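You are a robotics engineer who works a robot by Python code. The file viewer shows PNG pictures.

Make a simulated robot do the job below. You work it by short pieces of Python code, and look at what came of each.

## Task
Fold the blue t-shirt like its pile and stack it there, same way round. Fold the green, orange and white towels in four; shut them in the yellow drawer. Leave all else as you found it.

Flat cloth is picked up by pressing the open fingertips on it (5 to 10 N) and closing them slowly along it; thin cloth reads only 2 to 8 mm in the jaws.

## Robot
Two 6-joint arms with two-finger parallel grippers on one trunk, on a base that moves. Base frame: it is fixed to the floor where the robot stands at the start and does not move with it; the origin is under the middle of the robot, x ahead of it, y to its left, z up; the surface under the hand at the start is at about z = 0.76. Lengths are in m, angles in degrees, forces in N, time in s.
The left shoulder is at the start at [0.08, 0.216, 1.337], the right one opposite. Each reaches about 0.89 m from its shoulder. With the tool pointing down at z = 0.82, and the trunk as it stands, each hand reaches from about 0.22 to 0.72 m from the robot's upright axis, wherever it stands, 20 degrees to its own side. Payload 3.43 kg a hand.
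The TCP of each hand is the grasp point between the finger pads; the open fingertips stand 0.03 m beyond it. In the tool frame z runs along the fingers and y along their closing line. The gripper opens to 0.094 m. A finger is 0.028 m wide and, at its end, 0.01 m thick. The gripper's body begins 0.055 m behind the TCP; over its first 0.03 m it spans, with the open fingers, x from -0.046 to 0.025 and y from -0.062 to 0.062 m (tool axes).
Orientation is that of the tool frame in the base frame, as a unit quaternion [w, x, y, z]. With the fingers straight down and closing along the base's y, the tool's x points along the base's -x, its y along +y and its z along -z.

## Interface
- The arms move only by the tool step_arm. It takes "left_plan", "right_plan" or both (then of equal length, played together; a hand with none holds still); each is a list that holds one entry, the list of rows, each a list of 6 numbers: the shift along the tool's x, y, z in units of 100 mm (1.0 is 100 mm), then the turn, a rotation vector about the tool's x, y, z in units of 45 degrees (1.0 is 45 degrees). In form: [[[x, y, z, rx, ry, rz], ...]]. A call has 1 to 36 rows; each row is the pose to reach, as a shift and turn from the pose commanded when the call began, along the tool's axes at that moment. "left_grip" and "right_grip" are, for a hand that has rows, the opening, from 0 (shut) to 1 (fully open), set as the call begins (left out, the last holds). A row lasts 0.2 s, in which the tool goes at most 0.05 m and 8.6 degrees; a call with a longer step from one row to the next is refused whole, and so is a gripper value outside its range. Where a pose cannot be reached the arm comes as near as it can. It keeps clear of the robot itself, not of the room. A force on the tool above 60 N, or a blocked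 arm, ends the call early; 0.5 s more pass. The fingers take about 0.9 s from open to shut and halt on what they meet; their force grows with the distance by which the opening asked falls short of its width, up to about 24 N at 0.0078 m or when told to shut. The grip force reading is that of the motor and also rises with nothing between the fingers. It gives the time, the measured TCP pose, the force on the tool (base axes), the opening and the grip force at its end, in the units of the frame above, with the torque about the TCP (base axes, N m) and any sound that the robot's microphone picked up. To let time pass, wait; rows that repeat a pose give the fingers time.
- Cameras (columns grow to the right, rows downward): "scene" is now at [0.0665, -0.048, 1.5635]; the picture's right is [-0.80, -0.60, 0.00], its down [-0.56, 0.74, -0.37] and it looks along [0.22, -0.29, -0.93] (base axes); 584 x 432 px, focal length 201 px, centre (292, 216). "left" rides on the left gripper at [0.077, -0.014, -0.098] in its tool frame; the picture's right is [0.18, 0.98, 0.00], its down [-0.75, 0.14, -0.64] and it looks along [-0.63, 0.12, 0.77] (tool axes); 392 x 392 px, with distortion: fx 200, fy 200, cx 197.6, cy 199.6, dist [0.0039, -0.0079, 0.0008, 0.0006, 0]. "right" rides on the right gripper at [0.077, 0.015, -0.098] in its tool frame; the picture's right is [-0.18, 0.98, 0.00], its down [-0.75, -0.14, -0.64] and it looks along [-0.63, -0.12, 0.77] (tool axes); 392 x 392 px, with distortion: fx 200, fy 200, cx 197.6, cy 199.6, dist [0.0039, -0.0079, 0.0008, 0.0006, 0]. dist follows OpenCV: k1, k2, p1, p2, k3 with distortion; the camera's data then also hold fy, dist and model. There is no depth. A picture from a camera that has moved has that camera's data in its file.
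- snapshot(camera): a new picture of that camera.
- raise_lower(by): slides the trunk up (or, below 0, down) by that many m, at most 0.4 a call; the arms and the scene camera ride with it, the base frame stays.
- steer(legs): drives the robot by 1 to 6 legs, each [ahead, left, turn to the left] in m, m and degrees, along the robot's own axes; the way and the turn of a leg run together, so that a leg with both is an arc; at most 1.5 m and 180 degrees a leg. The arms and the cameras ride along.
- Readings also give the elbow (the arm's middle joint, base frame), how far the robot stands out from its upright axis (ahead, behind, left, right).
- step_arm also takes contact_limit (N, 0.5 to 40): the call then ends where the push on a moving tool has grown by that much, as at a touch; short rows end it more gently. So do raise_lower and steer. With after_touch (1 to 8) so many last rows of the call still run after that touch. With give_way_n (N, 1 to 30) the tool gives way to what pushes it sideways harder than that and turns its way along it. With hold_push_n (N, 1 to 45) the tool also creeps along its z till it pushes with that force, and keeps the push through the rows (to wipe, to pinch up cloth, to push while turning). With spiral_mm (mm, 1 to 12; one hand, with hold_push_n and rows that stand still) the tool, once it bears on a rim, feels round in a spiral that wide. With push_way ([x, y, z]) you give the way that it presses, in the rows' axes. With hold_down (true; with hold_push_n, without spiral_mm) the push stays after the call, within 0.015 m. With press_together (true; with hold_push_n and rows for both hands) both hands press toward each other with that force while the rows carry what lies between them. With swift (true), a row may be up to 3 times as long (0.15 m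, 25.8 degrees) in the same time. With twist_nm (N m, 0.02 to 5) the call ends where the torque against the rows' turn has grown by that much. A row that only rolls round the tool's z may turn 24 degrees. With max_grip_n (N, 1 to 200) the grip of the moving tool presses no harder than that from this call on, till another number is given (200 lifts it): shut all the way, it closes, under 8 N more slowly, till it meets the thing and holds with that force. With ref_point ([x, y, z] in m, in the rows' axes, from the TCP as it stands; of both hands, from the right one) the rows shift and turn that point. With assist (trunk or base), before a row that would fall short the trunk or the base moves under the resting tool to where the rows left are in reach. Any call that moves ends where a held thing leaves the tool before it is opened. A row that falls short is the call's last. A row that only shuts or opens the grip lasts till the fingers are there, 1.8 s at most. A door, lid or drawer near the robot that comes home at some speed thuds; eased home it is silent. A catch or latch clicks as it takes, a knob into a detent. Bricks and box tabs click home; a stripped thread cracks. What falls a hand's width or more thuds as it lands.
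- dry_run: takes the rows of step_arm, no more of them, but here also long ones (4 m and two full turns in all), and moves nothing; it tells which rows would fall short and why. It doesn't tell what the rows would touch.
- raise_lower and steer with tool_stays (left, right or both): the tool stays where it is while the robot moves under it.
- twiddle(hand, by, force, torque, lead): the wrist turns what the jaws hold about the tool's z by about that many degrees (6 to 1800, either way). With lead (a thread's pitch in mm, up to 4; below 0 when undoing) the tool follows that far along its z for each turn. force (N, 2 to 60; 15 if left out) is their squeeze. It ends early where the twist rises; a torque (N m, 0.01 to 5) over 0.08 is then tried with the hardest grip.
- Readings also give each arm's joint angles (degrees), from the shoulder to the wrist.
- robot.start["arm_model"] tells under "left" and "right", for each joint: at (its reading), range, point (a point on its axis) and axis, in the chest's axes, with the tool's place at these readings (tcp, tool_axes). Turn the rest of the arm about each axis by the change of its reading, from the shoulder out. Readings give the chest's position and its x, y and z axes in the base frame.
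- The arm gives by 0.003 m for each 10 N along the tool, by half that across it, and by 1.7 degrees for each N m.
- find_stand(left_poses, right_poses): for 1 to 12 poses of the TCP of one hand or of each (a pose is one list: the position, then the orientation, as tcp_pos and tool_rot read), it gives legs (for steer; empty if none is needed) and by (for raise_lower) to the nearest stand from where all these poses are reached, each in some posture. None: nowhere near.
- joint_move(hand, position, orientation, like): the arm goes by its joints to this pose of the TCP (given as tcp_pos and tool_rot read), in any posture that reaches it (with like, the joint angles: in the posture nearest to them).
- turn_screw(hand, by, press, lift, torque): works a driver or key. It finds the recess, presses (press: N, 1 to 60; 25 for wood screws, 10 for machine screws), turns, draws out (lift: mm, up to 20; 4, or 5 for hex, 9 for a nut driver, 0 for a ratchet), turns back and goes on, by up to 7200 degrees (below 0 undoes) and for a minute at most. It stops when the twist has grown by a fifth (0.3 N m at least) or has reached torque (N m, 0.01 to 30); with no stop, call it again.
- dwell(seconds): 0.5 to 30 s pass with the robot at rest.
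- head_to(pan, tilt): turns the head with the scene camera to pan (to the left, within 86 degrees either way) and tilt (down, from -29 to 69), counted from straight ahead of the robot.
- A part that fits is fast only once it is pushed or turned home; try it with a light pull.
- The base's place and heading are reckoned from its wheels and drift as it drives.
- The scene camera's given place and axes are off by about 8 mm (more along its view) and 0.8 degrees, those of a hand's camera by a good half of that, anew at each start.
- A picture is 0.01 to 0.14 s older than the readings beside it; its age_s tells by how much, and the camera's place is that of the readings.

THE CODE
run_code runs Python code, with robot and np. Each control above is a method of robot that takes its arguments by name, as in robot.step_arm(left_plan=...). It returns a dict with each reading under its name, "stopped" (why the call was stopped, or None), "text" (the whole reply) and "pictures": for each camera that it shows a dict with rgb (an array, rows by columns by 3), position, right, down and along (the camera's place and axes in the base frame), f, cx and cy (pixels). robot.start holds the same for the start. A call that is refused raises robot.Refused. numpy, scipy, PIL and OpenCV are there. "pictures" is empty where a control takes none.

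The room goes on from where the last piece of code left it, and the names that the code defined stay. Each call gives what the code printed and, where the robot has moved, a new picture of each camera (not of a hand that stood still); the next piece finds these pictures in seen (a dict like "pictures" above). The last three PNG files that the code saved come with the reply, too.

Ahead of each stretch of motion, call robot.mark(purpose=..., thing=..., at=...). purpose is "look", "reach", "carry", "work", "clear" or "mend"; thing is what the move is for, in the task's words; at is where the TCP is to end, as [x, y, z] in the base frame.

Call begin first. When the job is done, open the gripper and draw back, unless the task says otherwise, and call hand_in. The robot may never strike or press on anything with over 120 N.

Request:
begin()

```text
The code runs in /workdir/runs/start0.
time: 0.0
left_tcp_pos: [0.5272, -0.0256, 0.8958]
left_tool_rot: [0.0, 0.0, 1.0, 0.0]
left_wrist_force: [0.0, 0.0, 0.0]
left_torque: [0.0, 0.0, 0.0]
left_opening: 0.0941
left_gripper_force: 0.1
left_joint angles: [-28.4, 26.8, 0.0, 82.8, -0.1, -109.5, 28.4]
left_elbow: [0.2531, 0.122, 1.03]
right_tcp_pos: [0.3372, -0.4048, 0.7986]
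right_tool_rot: [-0.001, 0.003, 1.0, 0.003]
right_wrist_force: [0.0, 0.0, 0.0]
right_torque: [0.0, 0.0, 0.0]
right_opening: 0.0941
right_gripper_force: 0.1
right_joint angles: [36.4, -5.5, 0.0, 107.8, 0.1, -102.5, -36.1]
right_elbow: [0.081, -0.217, 0.973]
trunk travel left (down, up): [-0.668, 0.172]
robot x, y, heading: [0.0009, -0.0042, -0.2]
stands out: [0.58, 0.34, 0.31, 0.47]
chest position: [0.0003, -0.0001, 1.3368]
chest axes: [[1.0, 0.0, -0.0002], [0.0, 1.0, 0.0001], [0.0002, -0.0001, 1.0]]
head pan, tilt: [-52.9, 68.5]
at 0 s; pictures: scene, right, left
```

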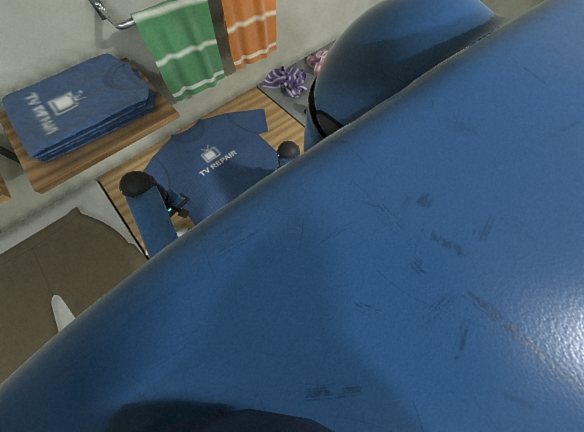

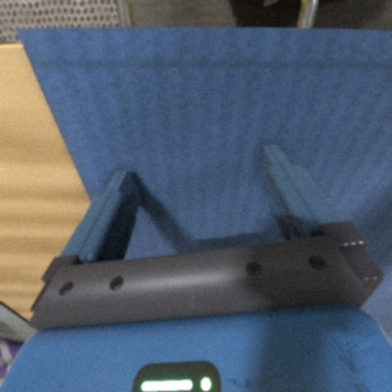

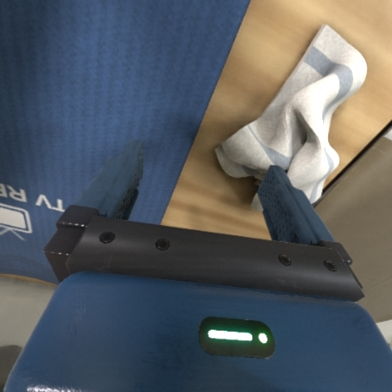

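```python
import pprint
print(robot.start.keys())
pprint.pprint(robot.start['arm_model'])
from PIL import Image
def save(p,name,scale=2):
    im=Image.fromarray(np.asarray(p['rgb'] if isinstance(p,dict) else p).astype(np.uint8))
    im=im.resize((int(im.width*scale),int(im.height*scale)),Image.LANCZOS); im.save(name)
def caminfo(p): return {k:(np.round(v,4).tolist() if k!='rgb' and not isinstance(v,str) else None) for k,v in p.items() if k!='rgb'}
P0=robot.start['pictures']
for k in P0: print(k,caminfo(P0[k]))
save(P0['scene'],'s0.png')
robot.mark(purpose="look",thing="table, pile and towels",at=[0.5272,-0.0256,0.8958])
r=robot.head_to(pan=-10,tilt=45)
print(r['text'])
```

```text
dict_keys(['stopped', 'text', 'time', 'left_tcp_pos', 'left_tool_rot', 'left_wrist_force', 'left_torque', 'left_opening', 'left_gripper_force', 'left_joint angles', 'left_elbow', 'right_tcp_pos', 'right_tool_rot', 'right_wrist_force', 'right_torque', 'right_opening', 'right_gripper_force', 'right_joint angles', 'right_elbow', 'trunk travel left (down, up)', 'robot x, y, heading', 'stands out', 'chest position', 'chest axes', 'head pan, tilt', 'pictures', 'arm_model'])
{'left': {'at': [-28.36, 26.75, 0.0, 82.77, -0.05, -109.52, 28.36],
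          'axis': [[-0.0002, 0.0001, 1.0],
                   [-0.4751, -0.8799, 0.0],
                   [0.0, 0.0, 0.0],
                   [-0.4751, -0.8799, 0.0],
                   [-0.8293, 0.4477, -0.3344],
                   [-0.4748, -0.8801, -0.0009],
                   [-0.0007, -0.0006, 1.0]],
          'point': [[0.0797, 0.2157, 0.1021],
                    [0.0797, 0.2157, 0.0002],
                    [0.1228, 0.1925, -0.0969],
                    [0.2524, 0.1225, -0.3067],
                    [0.3476, 0.0711, -0.3076],
                    [0.5267, -0.0256, -0.2354],
                    [0.5267, -0.0255, -0.3054]],
          'range': [[-107.0, 107.0],
                    [-66.0, 124.0],
                    [0.0, 0.0],
                    [2.0, 147.0],
                    [-164.0, 164.0],
                    [-115.0, 115.0],
                    [-172.0, 172.0]],
          'slides': [False, False, False, False, False, False, False],
          'tcp': [0.5268, -0.0254, -0.4404],
          'tool_axes': [[-1.0, -0.0003, -0.0007],
                        [-0.0003, 1.0, 0.0006],
                        [0.0007, 0.0006, -1.0]]},
 'right': {'at': [36.42, -5.54, 0.0, 107.8, 0.15, -102.5, -36.12],
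           'axis': [[0.0002, -0.0001, -1.0],
                    [-0.5938, -0.8046, 0.0],
                    [0.0, 0.0, 0.0],
                    [-0.5938, -0.8046, 0.0],
                    [0.7863, -0.5802, 0.2125],
                    [-0.5933, -0.805, -0.0026],
                    [-0.0017, 0.0045, -1.0]],
           'point': [[0.0797, -0.2155, 0.1021],
                     [0.0797, -0.2155, 0.0002],
                     [0.0713, -0.2093, -0.108],
                     [0.0813, -0.2166, -0.3641],
                     [0.1675, -0.2803, -0.3787],
                     [0.3373, -0.4055, -0.3328],
                     [0.3372, -0.4052, -0.4028]],
           'range': [[-107.0, 107.0],
                     [-66.0, 124.0],
                     [0.0, 0.0],
                     [2.0, 147.0],
                     [-164.0, 164.0],
                     [-115.0, 115.0],
                     [-172.0, 172.0]],
           'slides': [False, False, False, False, False, False, False],
           'tcp': [0.3369, -0.4046, -0.5378],
           'tool_axes': [[-1.0, 0.0047, 0.0018],
                         [0.0047, 1.0, 0.0045],
                         [-0.0017, 0.0045, -1.0]]}}
scene {'position': [0.0665, -0.048, 1.5635], 'right': [-0.7978, -0.6029, 0.0001], 'down': [-0.561, 0.7424, -0.3661], 'along': [0.2207, -0.2922, -0.9306], 'f': 201.0, 'cx': 292.0, 'cy': 216.0, 'age_s': 0.028}
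right {'position': [0.2599, -0.3905, 0.8968], 'right': [0.1874, 0.9823, 0.0027], 'down': [0.7538, -0.1455, 0.6408], 'along': [0.6299, -0.1181, -0.7677], 'f': 200.0, 'cx': 197.6, 'cy': 199.6, 'fy': 200.0, 'dist': [0.0039, -0.0079, 0.0008, 0.0006, 0.0], 'model': None, 'age_s': 0.042}
left {'position': [0.4496, -0.041, 0.9926], 'right': [-0.1856, 0.9827, -0.0013], 'down': [0.7524, 0.143, 0.643], 'along': [0.632, 0.1184, -0.7659], 'f': 200.0, 'cx': 197.6, 'cy': 199.6, 'fy': 200.0, 'dist': [0.0039, -0.0079, 0.0008, 0.0006, 0.0], 'model': None, 'age_s': 0.052}
time: 1.5
left_tcp_pos: [0.5272, -0.0255, 0.8958]
left_tool_rot: [0.0, 0.0, 1.0, 0.0]
left_wrist_force: [0.0, 0.0, 0.0]
left_torque: [0.01, 0.0, -0.01]
left_opening: 0.0941
left_gripper_force: 0.1
left_joint angles: [-28.4, 26.8, 0.0, 82.8, -0.1, -109.5, 28.4]
left_elbow: [0.2531, 0.122, 1.03]
right_tcp_pos: [0.3373, -0.4048, 0.7986]
right_tool_rot: [-0.001, 0.003, 1.0, 0.003]
right_wrist_force: [0.1, -0.1, 0.0]
right_torque: [0.03, 0.01, 0.0]
right_opening: 0.0941
right_gripper_force: 0.0
right_joint angles: [36.4, -5.5, 0.0, 107.8, 0.1, -102.5, -36.1]
right_elbow: [0.081, -0.217, 0.973]
trunk travel left (down, up): [-0.668, 0.172]
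robot x, y, heading: [0.0009, -0.0042, -0.2]
stands out: [0.58, 0.34, 0.31, 0.47]
chest position: [0.0003, -0.0001, 1.3368]
chest axes: [[1.0, 0.0, -0.0002], [0.0, 1.0, 0.0], [0.0002, 0.0, 1.0]]
head pan, tilt: [-10.0, 45.0]
at 2 s; pictures: scene, s0.png
```

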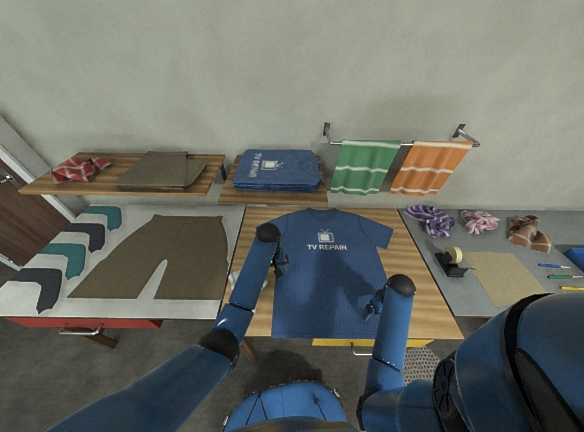

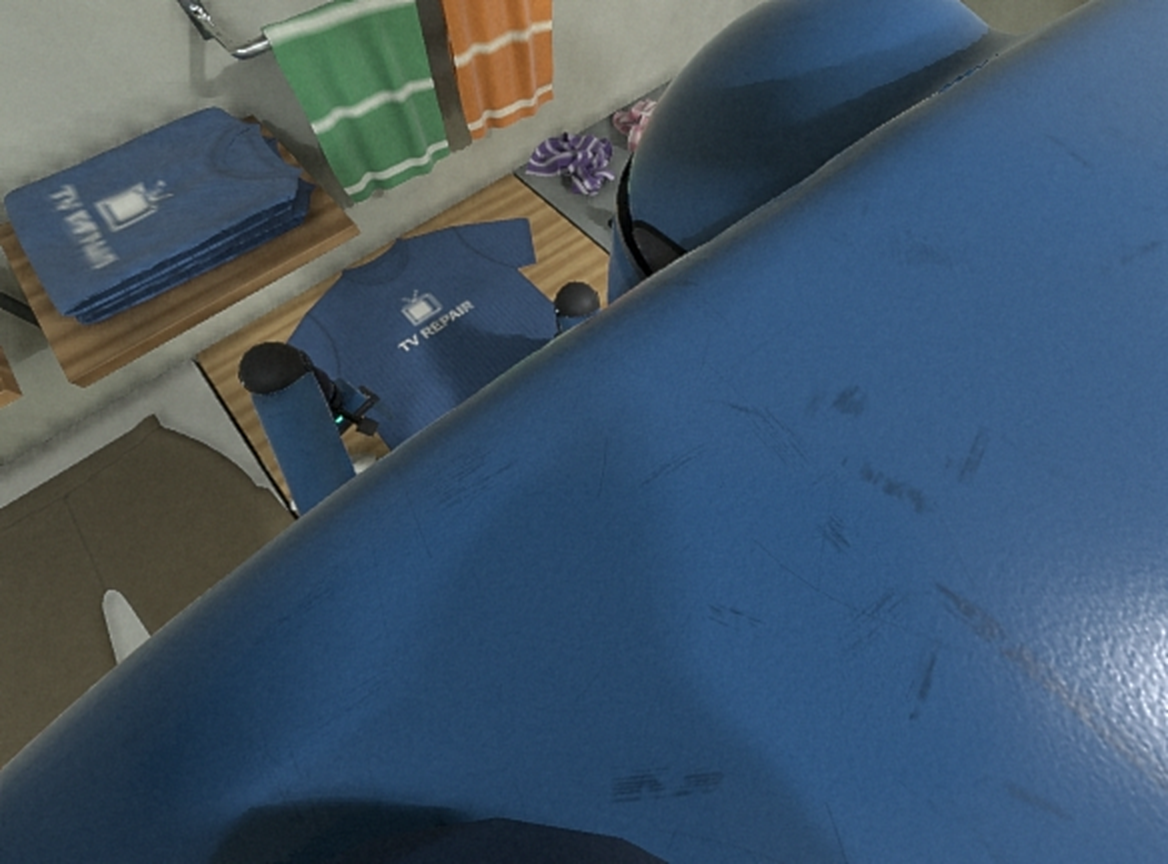

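```python
S1=seen['scene']; print(caminfo(S1))
def crop(p,box,name,scale=4):
    im=Image.fromarray(np.asarray(p['rgb']).astype(np.uint8)).crop(box)
    im=im.resize((int(im.width*scale),int(im.height*scale)),Image.BICUBIC); im.save(name)
def avg(cam,n=6):
    ps=[robot.snapshot(camera=cam)['pictures'][cam] for i in range(n)]
    p=dict(ps[-1]); p['rgb']=np.mean([np.asarray(q['rgb'],float) for q in ps],0).round().astype(np.uint8); return p
S1=avg('scene')
crop(S1,(200,110,500,390),'a.png',4)
crop(S1,(215,135,345,210),'b.png',9)
save(S1,'c.png',2.2)
```

```text
{'position': [0.1177, -0.0154, 1.5945], 'right': [-0.1729, -0.9849, 0.0], 'down': [-0.6967, 0.1223, -0.7069], 'along': [0.6962, -0.1222, -0.7073], 'f': 201.0, 'cx': 292.0, 'cy': 216.0, 'age_s': 0.032}
at 2 s; pictures: a.png, b.png, c.png
```

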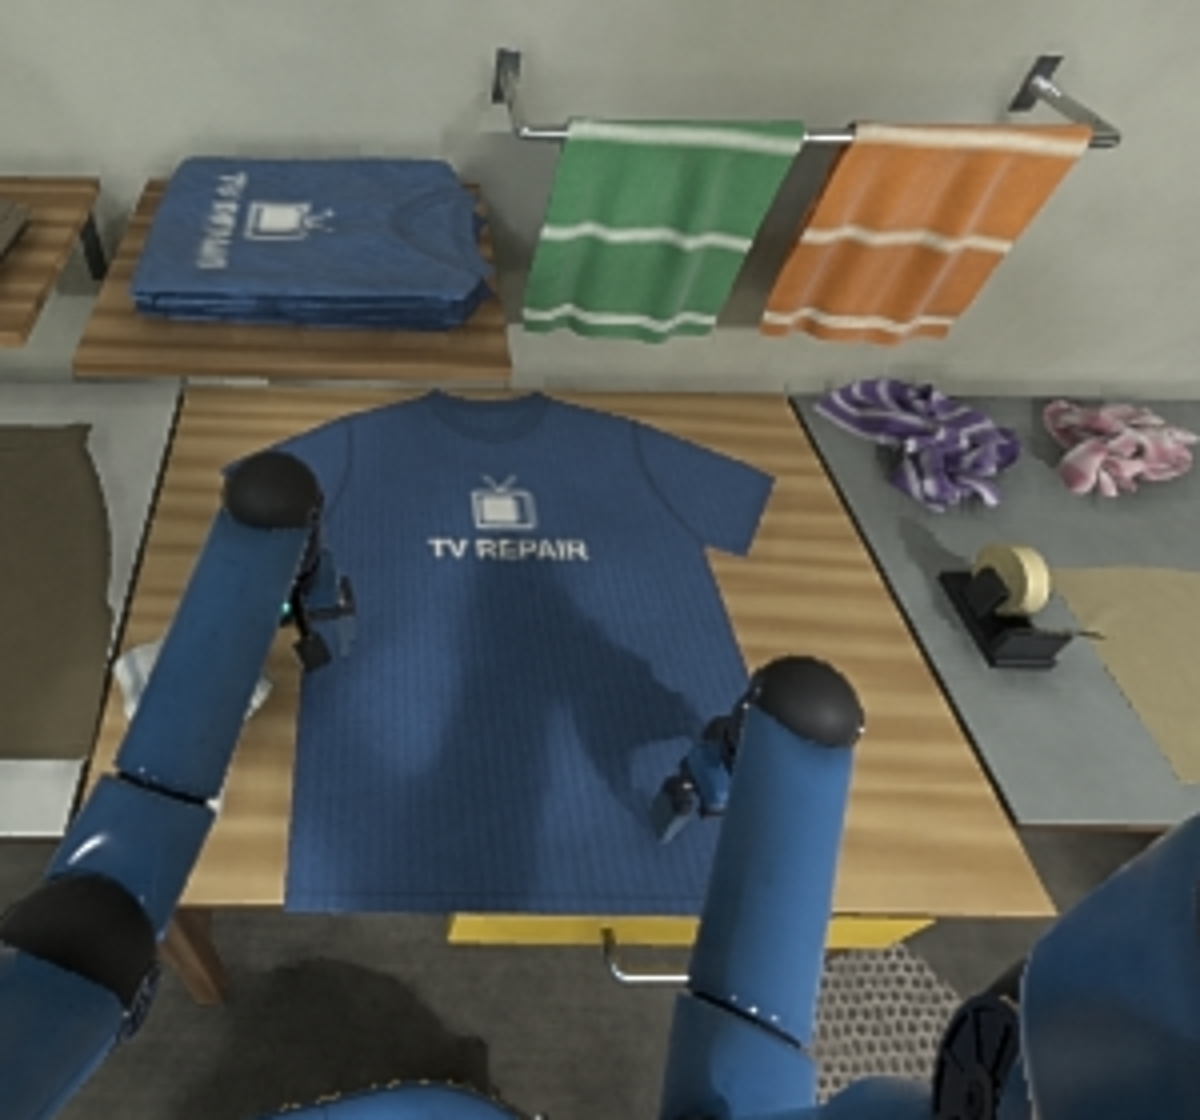

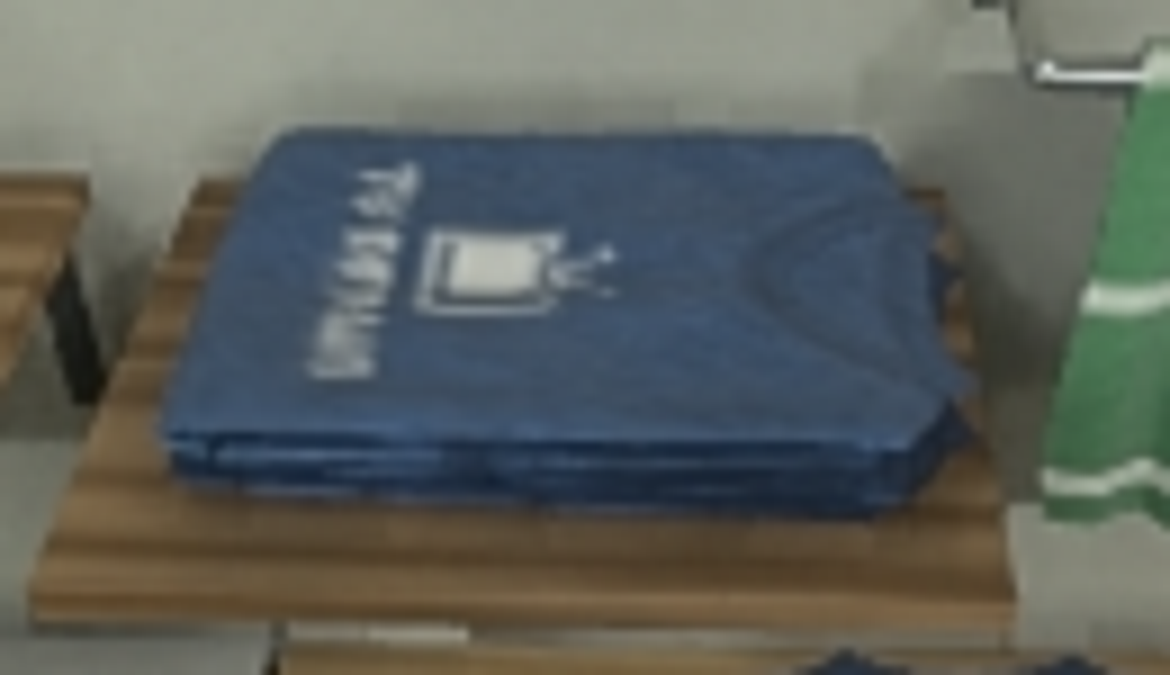

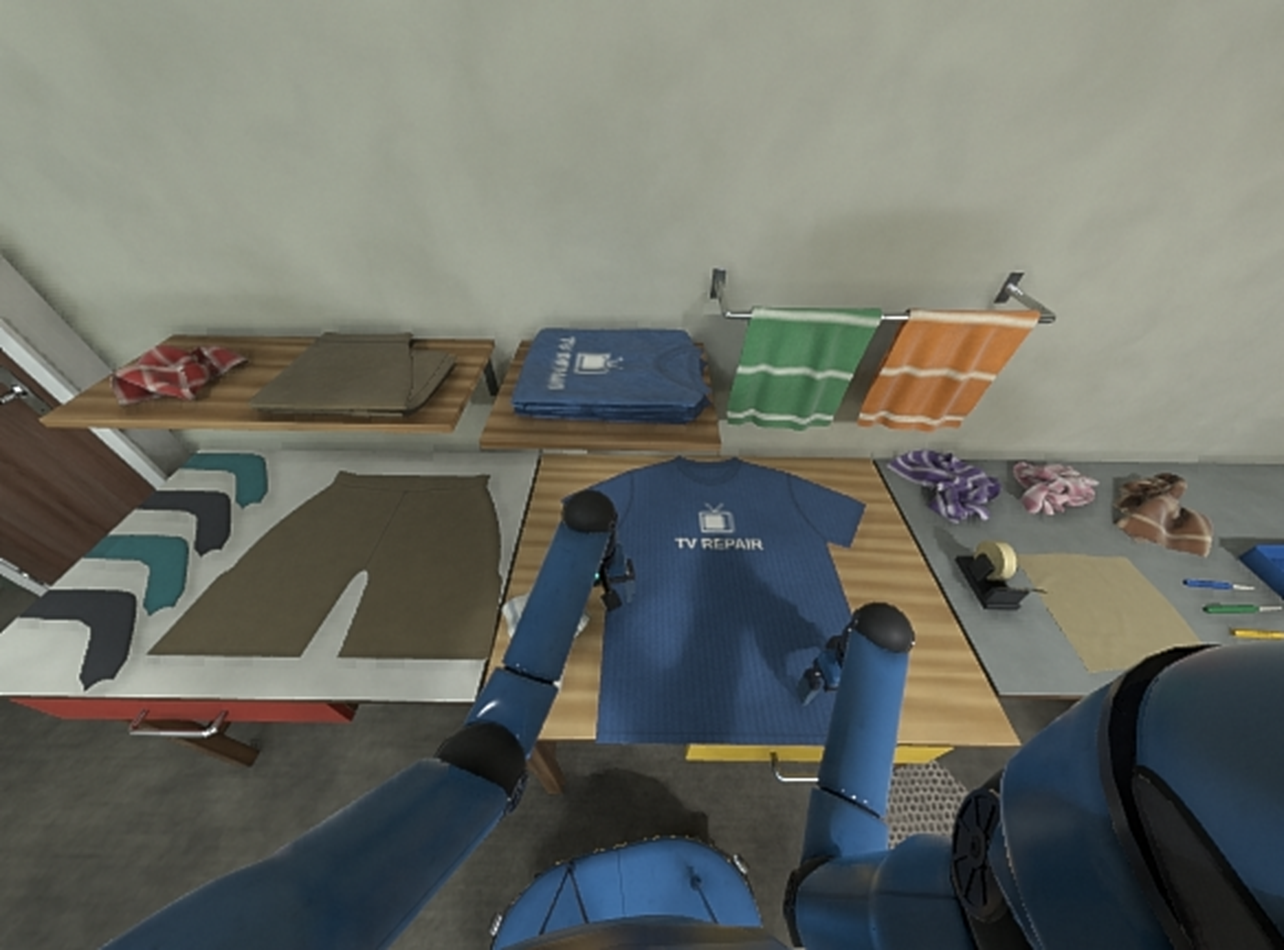

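```python
import cv2
np.set_printoptions(precision=4,suppress=True)
def ray(p,u,v):
    if 'dist' in p and p['dist'] is not None:
        K=np.array([[p['f'],0,p['cx']],[0,p.get('fy',p['f']),p['cy']],[0,0,1.]])
        x,y=cv2.undistortPoints(np.array([[[u,v]]],float),K,np.array(p['dist'],float))[0,0]
    else: x,y=(u-p['cx'])/p['f'],(v-p['cy'])/p['f']
    d=np.array(p['right'])*x+np.array(p['down'])*y+np.array(p['along'])
    return np.array(p['position'],float),d/np.linalg.norm(d)
def onz(p,u,v,z=0.76):
    o,d=ray(p,u,v); return o+d*(z-o[2])/d[2]
def proj(p,X):
    X=np.asarray(X,float)-np.array(p['position'])
    z=X@np.array(p['along']); return np.stack([p['cx']+p['f']*(X@np.array(p['right']))/z,p['cy']+p['f']*(X@np.array(p['down']))/z],-1)
def tri(*obs):
    A=np.zeros((3,3));b=np.zeros(3);rs=[]
    for p,u,v in obs:
        o,d=ray(p,u,v);M=np.eye(3)-np.outer(d,d);A+=M;b+=M@o;rs.append((o,M))
    X=np.linalg.solve(A,b);return X,[round(float(np.linalg.norm(M@(X-o))),4) for o,M in rs]
A=lambda u,v:(200+u/4,110+v/4)
for n,(u,v) in dict(tFL=(180,908),tFR=(1056,915),tBL=(186,390),tBR=(787,394),hemL=(286,911),hemMid=(690,912),colL=(436,390),colR=(543,393),shL=(352,420),shR=(634,422),slRt=(774,479),slRb=(749,555),pitR=(706,547),slLt=(222,470),txtL=(428,549),txtR=(588,549),sideR=(750,680),sideL=(301,680),wt1=(115,662),wt2=(270,686)).items():
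    print(n,onz(S1,*A(u,v)))
S0=P0['scene']
B=lambda u,v:(215+u/9,135+v/9)
print('shelf FR',tri((S0,358/2,230/2),(S1,*B(1015,598))))
print('shelf FL',tri((S0,72/2,381/2),(S1,*B(30,592))))
print('table BL',tri((S0,196/2,358/2),(S1,*A(186,390))))
print('table BR',tri((S0,514/2,173/2),(S1,*A(787,394))))
print('slRt',tri((S0,528/2,218/2),(S1,*A(774,479))))
print('greenTL',tri((S0,263/2,29/2),(S1,*A(569,120))))
print('greenBL',tri((S0,353/2,203/2),(S1,*A(525,333))))
print('hemR by hand cam',onz(P0['right'],19,29))
print('side',onz(P0['right'],90,198),onz(P0['right'],390,29))
print('left side',onz(P0['left'],250,0),onz(P0['left'],162,222))
save(P0['left'],'a.png',2.5);save(P0['right'],'b.png',2.5)
```

```text
tFL [0.3514 0.1185 0.76  ]
tFR [ 0.2077 -0.6677  0.76  ]
tBL [1.0599 0.1023 0.76  ]
tBR [ 0.8924 -0.7998  0.76  ]
hemL [0.3322 0.0231 0.76  ]
hemMid [ 0.2676 -0.3403  0.76  ]
colL [ 0.9936 -0.2749  0.76  ]
colR [ 0.9588 -0.4342  0.76  ]
shL [ 0.9514 -0.1378  0.76  ]
shR [ 0.8755 -0.5457  0.76  ]
slRt [ 0.7375 -0.6904  0.76  ]
slRb [ 0.6258 -0.5927  0.76  ]
pitR [ 0.6467 -0.545   0.76  ]
slLt [0.8852 0.0556 0.76  ]
txtL [ 0.7048 -0.1958  0.76  ]
txtR [ 0.6697 -0.396   0.76  ]
sideR [ 0.4687 -0.5087  0.76  ]
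sideL [ 0.5552 -0.0165  0.76  ]
wt1 [0.6133 0.1885 0.76  ]
wt2 [0.554  0.0182 0.76  ]
shelf FR (array([ 0.6767, -0.256 ,  1.0833]), [0.0017, 0.0017])
shelf FL (array([0.6565, 0.1305, 1.1629]), [0.0061, 0.0061])
table BL (array([0.908 , 0.0766, 0.8971]), [0.0069, 0.0069])
table BR (array([ 0.8788, -0.792 ,  0.7777]), [0.0065, 0.0065])
slRt (array([ 0.6559, -0.6069,  0.8727]), [0.006, 0.006])
greenTL (array([ 0.8128, -0.3348,  1.264 ]), [0.0058, 0.0058])
greenBL (array([ 0.7115, -0.2822,  1.0946]), [0.0046, 0.0046])
hemR by hand cam [ 0.2398 -0.4817  0.76  ]
side [ 0.3523 -0.5046  0.76  ] [ 0.2763 -0.2903  0.76  ]
left side [ 0.4211 -0.0026  0.76  ] [ 0.7008 -0.0546  0.76  ]
at 2 s; pictures: a.png, b.png
```

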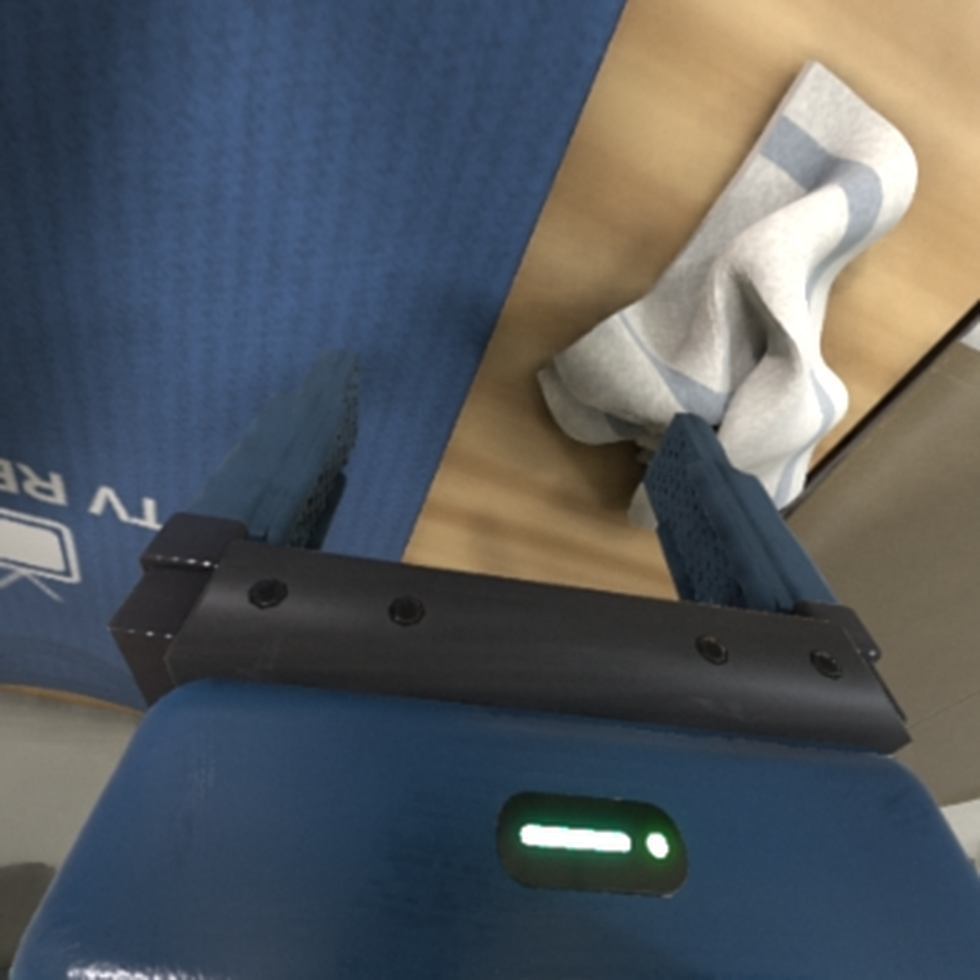

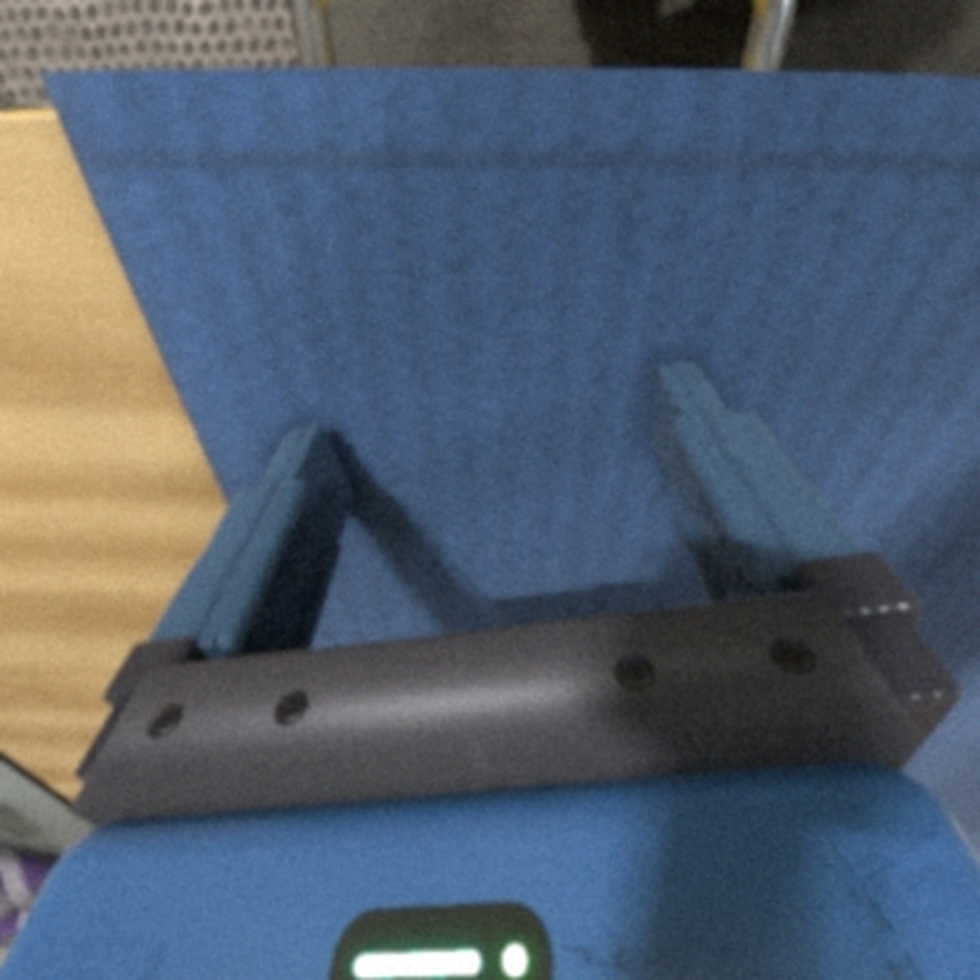

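```python
TH=np.radians(-10.4)
RM=np.array([[np.cos(TH),-np.sin(TH),0],[np.sin(TH),np.cos(TH),0],[0,0,1]])  # room->base
toR=lambda X: np.asarray(X,float)@RM
toB=lambda X: np.asarray(X,float)@RM.T
def rz(p,u,v,z=0.76): return toR(onz(p,u,v,z))
for z in [0.95,1.0,1.05,1.1,1.15]:
    q={n:rz(S1,*B(u,v),z)[:2] for n,(u,v) in dict(t1=(390,166),t2=(340,379),c1=(925,205),c2=(968,385),fb=(278,135),ff=(163,435),sb=(870,138),sf=(908,445)).items()}
    print(z,'txt',np.linalg.norm(q['t1']-q['t2']).round(3),'txt-col',((q['t1']+q['t2']-q['c1']-q['c2'])/2),{k:v.round(3).tolist() for k,v in q.items()})
for z in [0.9,0.95,1.0,1.05]:
    print(z,[rz(S1,*B(u,v),z)[:2] for u,v in [(30,592),(1015,598),(200,182),(940,190)]])
print(rz(S1,*A(428,549)),rz(S1,*A(588,549)),rz(S1,*A(436,390)),rz(S1,*A(543,393)))
# towels
for z in [1.1,1.15,1.2,1.25]:
    print(z,[rz(S1,*A(u,v),z)[:2] for u,v in [(569,122),(803,124),(857,125),(1090,127)]])
def topview(p,z=0.76,U=(0.2,1.1),V=(0.4,-0.7),res=0.001,grid=True):
    us=np.arange(U[1],U[0],-res); vs=np.arange(V[0],V[1],-res)
    UU,VV=np.meshgrid(us,vs,indexing='ij')
    X=toB(np.stack([UU,VV,np.full_like(UU,z)],-1))
    uv=proj(p,X).astype(np.float32)
    im=cv2.remap(np.asarray(p['rgb']).astype(np.uint8),uv[...,0],uv[...,1],cv2.INTER_CUBIC)
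    im[((X-np.array(p['position']))@np.array(p['along']))<=0]=0
    if grid:
        ov=im.copy()
        st=0.1 if res>=0.0008 else 0.05
        for u in np.arange(np.ceil(U[0]/st)*st,U[1],st):
            y=int(round((U[1]-u)/res)); cv2.line(ov,(0,y),(im.shape[1],y),(255,255,0),1)
        for v in np.arange(np.ceil(V[1]/st)*st,V[0],st):
            x=int(round((V[0]-v)/res)); cv2.line(ov,(x,0),(x,im.shape[0]),(255,255,0),1)
        im=cv2.addWeighted(im,0.75,ov,0.25,0)
        for u in np.arange(np.ceil(U[0]/st)*st,U[1],st):
            y=int(round((U[1]-u)/res)); cv2.putText(im,'%.2f'%u,(2,y-2),0,0.45,(255,255,0),1)
        for v in np.arange(np.ceil(V[1]/st)*st,V[0],st):
            x=int(round((V[0]-v)/res)); cv2.putText(im,'%.2f'%v,(x+2,12),0,0.45,(255,255,0),1)
    return im
Image.fromarray(topview(S1)).save('a.png')
```

```text
0.95 txt 0.273 txt-col [0.0286 0.389 ] {'t1': [1.343, 0.237], 't2': [1.07, 0.234], 'c1': [1.289, -0.149], 'c2': [1.066, -0.158], 'fb': [1.39, 0.327], 'ff': [1.01, 0.332], 'sb': [1.389, -0.116], 'sf': [1.003, -0.115]}
1.0 txt 0.252 txt-col [0.0264 0.3588] {'t1': [1.248, 0.219], 't2': [0.996, 0.216], 'c1': [1.198, -0.137], 'c2': [0.993, -0.145], 'fb': [1.291, 0.302], 'ff': [0.941, 0.306], 'sb': [1.29, -0.107], 'sf': [0.935, -0.106]}
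1.05 txt 0.231 txt-col [0.0242 0.3286] {'t1': [1.153, 0.201], 't2': [0.922, 0.199], 'c1': [1.107, -0.125], 'c2': [0.919, -0.132], 'fb': [1.193, 0.277], 'ff': [0.872, 0.281], 'sb': [1.191, -0.097], 'sf': [0.866, -0.097]}
1.1 txt 0.209 txt-col [0.022  0.2984] {'t1': [1.058, 0.183], 't2': [0.848, 0.181], 'c1': [1.017, -0.113], 'c2': [0.846, -0.119], 'fb': [1.094, 0.252], 'ff': [0.803, 0.256], 'sb': [1.093, -0.088], 'sf': [0.798, -0.087]}
1.15 txt 0.188 txt-col [0.0197 0.2683] {'t1': [0.963, 0.165], 't2': [0.775, 0.163], 'c1': [0.926, -0.101], 'c2': [0.772, -0.107], 'fb': [0.995, 0.227], 'ff': [0.733, 0.231], 'sb': [0.994, -0.078], 'sf': [0.729, -0.078]}
0.9 [array([0.9233, 0.4017]), array([ 0.9224, -0.1761]), array([1.4112, 0.3996]), array([ 1.4031, -0.1749])]
0.95 [array([0.8654, 0.3732]), array([ 0.8645, -0.163 ]), array([1.3181, 0.3713]), array([ 1.3106, -0.1618])]
1.0 [array([0.8074, 0.3447]), array([ 0.8067, -0.1498]), array([1.225 , 0.3429]), array([ 1.2181, -0.1488])]
1.05 [array([0.7495, 0.3162]), array([ 0.7488, -0.1367]), array([1.132 , 0.3146]), array([ 1.1256, -0.1358])]
[ 0.7286 -0.0654  0.76  ] [ 0.7302 -0.2686  0.76  ] [ 1.0269 -0.091   0.76  ] [ 1.0214 -0.254   0.76  ]
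1.1 [array([ 1.2093, -0.2653]), array([ 1.2055, -0.5887]), array([ 1.203 , -0.6622]), array([ 1.1992, -0.9808])]
1.15 [array([ 1.099 , -0.2378]), array([ 1.0956, -0.5285]), array([ 1.0933, -0.5947]), array([ 1.09 , -0.881])]
1.2 [array([ 0.9887, -0.2104]), array([ 0.9857, -0.4684]), array([ 0.9837, -0.5271]), array([ 0.9807, -0.7812])]
1.25 [array([ 0.8784, -0.183 ]), array([ 0.8758, -0.4083]), array([ 0.874 , -0.4595]), array([ 0.8714, -0.6814])]
at 2 s; pictures: a.png
```

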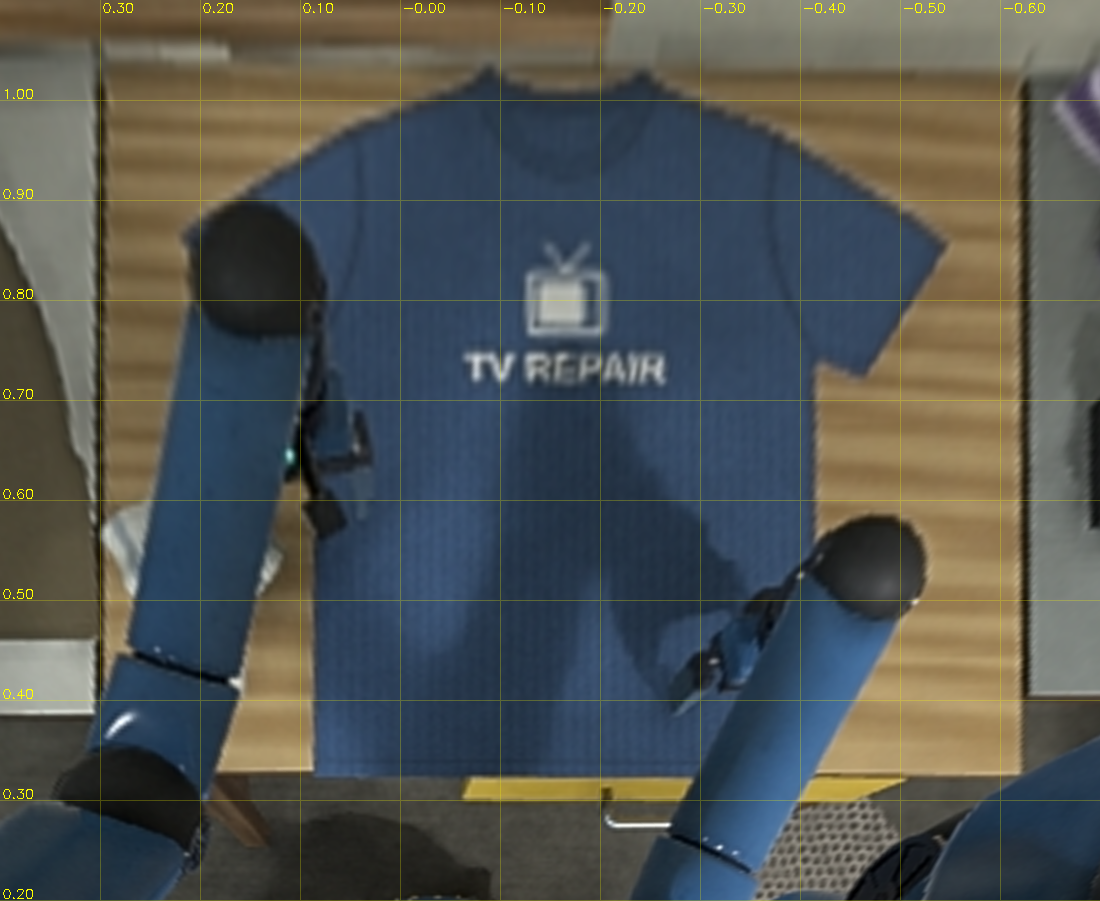

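```python
C=lambda u,v:(u/2.2,v/2.2)
for z in [0,0.15,0.3,0.45]:
    print(z,'basefront',rz(S1,*C(660,838),z)[:2],'baseL',rz(S1,*C(492,940),z)[:2],'baseR',rz(S1,*C(758,930),z)[:2],'perf',rz(S1,*C(935,764),z)[:2],rz(S1,*C(890,848),z)[:2],rz(S1,*C(962,800),z)[:2])
print('leg foot',rz(S1,*C(555,793),0),rz(S1,*C(250,763),0))
def onU(p,u,v,U):
    o,d=ray(p,u,v);o=toR(o);d=toR(d);return o+d*(U-o[0])/d[0]
for U in [1.08,1.11,1.14]:
    print(U,'plates',onU(S1,*A(507,78),U),onU(S1,*A(1036,84),U))
for z in [1.19,1.21,1.23]:
    print(z,'rail corners',rz(S1,*A(522,133),z),rz(S1,*A(1116,140),z))
crop(S1,(200,320,480,432),'a.png',4)
crop(S1,(310,112,490,205),'b.png',6.5)
```

```text
0 basefront [ 0.2756 -0.042 ] baseL [0.0754 0.3797] baseR [ 0.0978 -0.2847] perf [ 0.4595 -0.8938] [ 0.259  -0.6778] [ 0.3693 -0.9315]
0.15 basefront [ 0.2608 -0.0374] baseL [0.0794 0.3446] baseR [ 0.0998 -0.2573] perf [ 0.4274 -0.8091] [ 0.2458 -0.6135] [ 0.3457 -0.8433]
0.3 basefront [ 0.2461 -0.0329] baseL [0.0835 0.3094] baseR [ 0.1017 -0.23  ] perf [ 0.3954 -0.7245] [ 0.2326 -0.5492] [ 0.3221 -0.7551]
0.45 basefront [ 0.2313 -0.0284] baseL [0.0875 0.2743] baseR [ 0.1037 -0.2026] perf [ 0.3633 -0.6398] [ 0.2194 -0.4848] [ 0.2985 -0.6669]
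leg foot [0.3769 0.2674 0.    ] [0.4458 1.2207 0.    ]
1.08 plates [ 1.08   -0.1506  1.2118] [ 1.08   -0.7755  1.2067]
1.11 plates [ 1.11   -0.1555  1.1998] [ 1.11   -0.7999  1.1946]
1.14 plates [ 1.14   -0.1604  1.1879] [ 1.14   -0.8243  1.1825]
1.19 rail corners [ 0.9826 -0.1588  1.19  ] [ 0.9706 -0.8097  1.19  ]
1.21 rail corners [ 0.9399 -0.1507  1.21  ] [ 0.9284 -0.7693  1.21  ]
1.23 rail corners [ 0.8971 -0.1425  1.23  ] [ 0.8863 -0.729   1.23  ]
at 2 s; pictures: a.png, b.png
```

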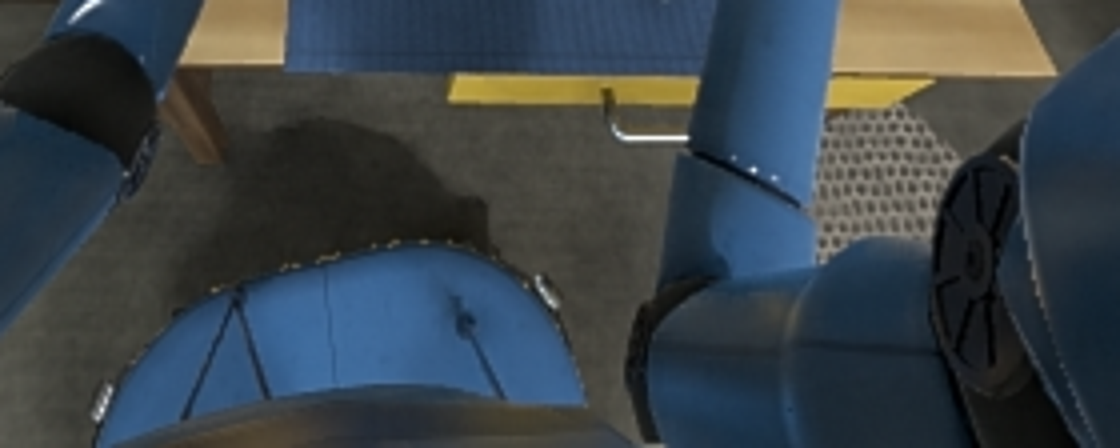

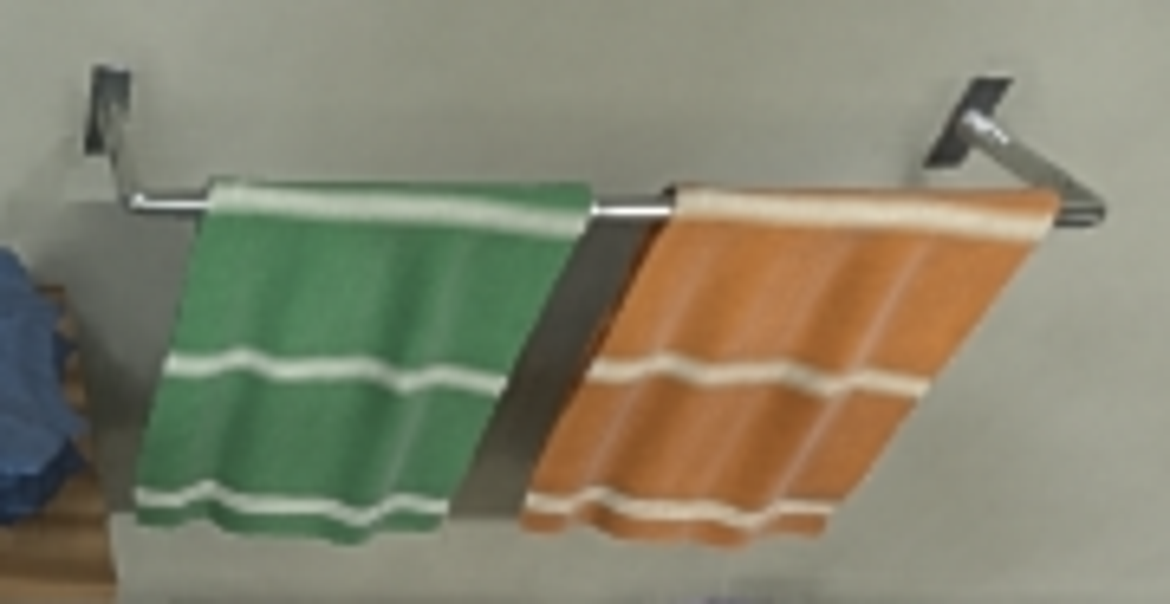

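```python
from scipy.spatial.transform import Rotation as Rot, Slerp
from scipy.optimize import least_squares
AM=robot.start['arm_model']
def fk(h,q):
    m=AM[h];R=np.eye(3);t=np.zeros(3);pts=[]
    for i in range(7):
        p=np.array(m['point'][i]);a=np.array(m['axis'][i]);pts.append(R@p+t)
        if np.linalg.norm(a)<0.5: continue
        Ri=Rot.from_rotvec(a/np.linalg.norm(a)*np.radians(q[i]-m['at'][i])).as_matrix()
        t=R@(p-Ri@p)+t;R=R@Ri
    return R@np.array(m['tcp'])+t,R@np.array(m['tool_axes']).T,pts
def Rz(d): return Rot.from_euler('z',d,degrees=True).as_matrix()
def Ry(d): return Rot.from_euler('y',d,degrees=True).as_matrix()
def Rx(d): return Rot.from_euler('x',d,degrees=True).as_matrix()
RD=np.diag([-1.,1,-1])
def ori(yaw=0,pitch=0,fwd=0,left=0):
    # room frame: pitch about the closing axis, then yaw, then lean of fingers to +U (fwd) and +V (left)
    return Rx(left)@Ry(-fwd)@Rz(yaw)@Ry(-pitch)@RD
def ik(h,p,R,stand,q0=None):
    # stand=(U,V,heading,chest z) in room frame
    Rc=Rz(stand[2]);c=np.array([stand[0],stand[1],stand[3]])
    pl=Rc.T@(np.asarray(p)-c);Rl=Rc.T@R;idx=[0,1,3,4,5,6]
    rg=np.array(AM[h]['range'])[idx]
    def f(x):
        q=np.zeros(7);q[idx]=x;a,b,_=fk(h,q)
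        return np.r_[a-pl,0.2*Rot.from_matrix(b@Rl.T).as_rotvec()]
    x0=np.clip(np.array(q0 if q0 is not None else [0,25,0,80,0,-100,0],float)[idx],rg[:,0]+1,rg[:,1]-1)
    s=least_squares(f,x0,bounds=(rg[:,0],rg[:,1]),x_scale=50)
    q=np.zeros(7);q[idx]=s.x;pts=fk(h,q)[2]
    return q,np.linalg.norm(s.fun),Rc@pts[3]+c,Rc@pts[5]+c
def ikp(h,p,R,stand,q0=None):
    q,e,el,wr=ik(h,p,R,stand,q0);print(h[0],np.round(p,3),'q',q.round(0),'err %.3f'%e,'elb',el.round(2),'wr',wr.round(2));return q
ST=dict(robot.start)
def upd(r):
    for k,v in r.items():
        if k not in('pictures',): ST[k]=v
    return r
def pose(h):
    q=ST[h+'_tool_rot'];R=Rot.from_quat([q[1],q[2],q[3],q[0]]).as_matrix()
    return toR(ST[h+'_tcp_pos']),RM.T@R
def stand():
    c=toR(ST['chest position']);x=toR(ST['chest axes'][0]);return np.array([c[0],c[1],np.degrees(np.arctan2(x[1],x[0])),c[2]])
def show(r=None):
    if r is not None and r.get('stopped'): print('STOPPED:',r['stopped'])
    if r is not None:
        for l in r['text'].split('\n'):
            if not any(l.startswith(k) for k in ('time','left_','right_','trunk t','robot x','stands','chest','head pan')): print('  >',l)
    print('t',ST['time'],'stand',stand().round(3),'out',ST['stands out'])
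    for h in('left','right'):
        p,R=pose(h);print(h[0],p.round(3),'z',R[:,2].round(2),'y',R[:,1].round(2),'F',toR(ST[h+'_wrist_force']).round(1),'open',ST[h+'_opening'],'gf',ST[h+'_gripper_force'],'q',np.round(ST[h+'_joint angles']).astype(int))
for st in [(0.06,0,30,1.25),(0.06,-0.05,25,1.22),(0.05,-0.05,35,1.25),(0.08,0.0,20,1.22),(0.06,0.05,35,1.25)]:
    print(st)
    ikp('right',[0.94,-0.02,0.79],ori(0,45),st);ikp('right',[0.62,-0.05,0.85],ori(0,45),st)
    ikp('left',[0.352,-0.02,0.79],ori(0,0),st)
show()
```

```text
(0.06, 0, 30, 1.25)
r [ 0.94 -0.02  0.79] q [ 17.  39.   0.  47. -13. -43.  19.] err 0.000 elb [ 0.49 -0.09  0.99] wr [ 0.8  -0.02  0.93]
r [ 0.62 -0.05  0.85] q [  8. -13.   0. 129. -16. -74.  21.] err 0.000 elb [ 0.2  -0.16  0.89] wr [ 0.48 -0.05  0.99]
l [ 0.352 -0.02   0.79 ] q [ -67.   11.    0.  102.    0. -114.   37.] err 0.000 elb [0.11 0.16 0.9 ] wr [ 0.35 -0.02  0.99]
(0.06, -0.05, 25, 1.22)
r [ 0.94 -0.02  0.79] q [  6.  47.   0.  38. -19. -43.  28.] err 0.000 elb [ 0.5  -0.12  1.  ] wr [ 0.8  -0.02  0.93]
r [ 0.62 -0.05  0.85] q [ -8.  -4.   0. 126. -23. -83.  27.] err 0.000 elb [ 0.23 -0.21  0.86] wr [ 0.48 -0.05  0.99]
l [ 0.352 -0.02   0.79 ] q [ -58.    4.    0.  116.    0. -115.   33.] err 0.018 elb [0.09 0.15 0.86] wr [ 0.34 -0.01  0.98]
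(0.05, -0.05, 35, 1.25)
r [ 0.94 -0.02  0.79] q [ 19.  41.   0.  44. -17. -42.  24.] err 0.000 elb [ 0.49 -0.11  1.  ] wr [ 0.8  -0.02  0.93]
r [ 0.62 -0.05  0.85] q [  6. -11.   0. 127. -21. -76.  27.] err 0.000 elb [ 0.21 -0.2   0.89] wr [ 0.48 -0.05  0.99]
l [ 0.352 -0.02   0.79 ] q [ -63.   11.    0.  103.    0. -114.   28.] err 0.000 elb [0.08 0.12 0.9 ] wr [ 0.35 -0.02  0.99]
(0.08, 0.0, 20, 1.22)
r [ 0.94 -0.02  0.79] q [  5.  42.   0.  47. -15. -46.  21.] err 0.000 elb [ 0.49 -0.1   0.98] wr [ 0.8  -0.02  0.93]
r [ 0.62 -0.05  0.85] q [ -7.  -8.   0. 130. -19. -81.  23.] err 0.000 elb [ 0.22 -0.18  0.86] wr [ 0.48 -0.05  0.99]
l [ 0.352 -0.02   0.79 ] q [ -63.    4.    0.  116.    0. -115.   43.] err 0.018 elb [0.13 0.19 0.86] wr [ 0.34 -0.01  0.98]
(0.06, 0.05, 35, 1.25)
r [ 0.94 -0.02  0.79] q [ 29.  34.   0.  57.  -6. -46.   9.] err 0.000 elb [ 0.48 -0.06  0.97] wr [ 0.8  -0.02  0.93]
r [ 0.62 -0.05  0.85] q [ 27. -18.   0. 133.  -6. -70.   7.] err 0.000 elb [ 0.17 -0.09  0.89] wr [ 0.48 -0.05  0.99]
l [ 0.352 -0.02   0.79 ] q [ -75.   18.    0.   93.    0. -111.   40.] err 0.000 elb [0.11 0.18 0.92] wr [ 0.35 -0.02  1.  ]
t 0.0 stand [ 0.    -0.    10.4    1.337] out [0.58, 0.34, 0.31, 0.47]
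l [0.523 0.07  0.896] z [ 0.  0. -1.] y [-0.18  0.98  0.  ] F [0. 0. 0.] open 0.0941 gf 0.1 q [ -28   27    0   83    0 -110   28]
r [ 0.405 -0.337  0.799] z [-0.    0.01 -1.  ] y [-0.17  0.98  0.01] F [0. 0. 0.] open 0.0941 gf 0.1 q [  36   -6    0  108    0 -102  -36]
at 2 s; pictures: none, as the robot has not moved
```

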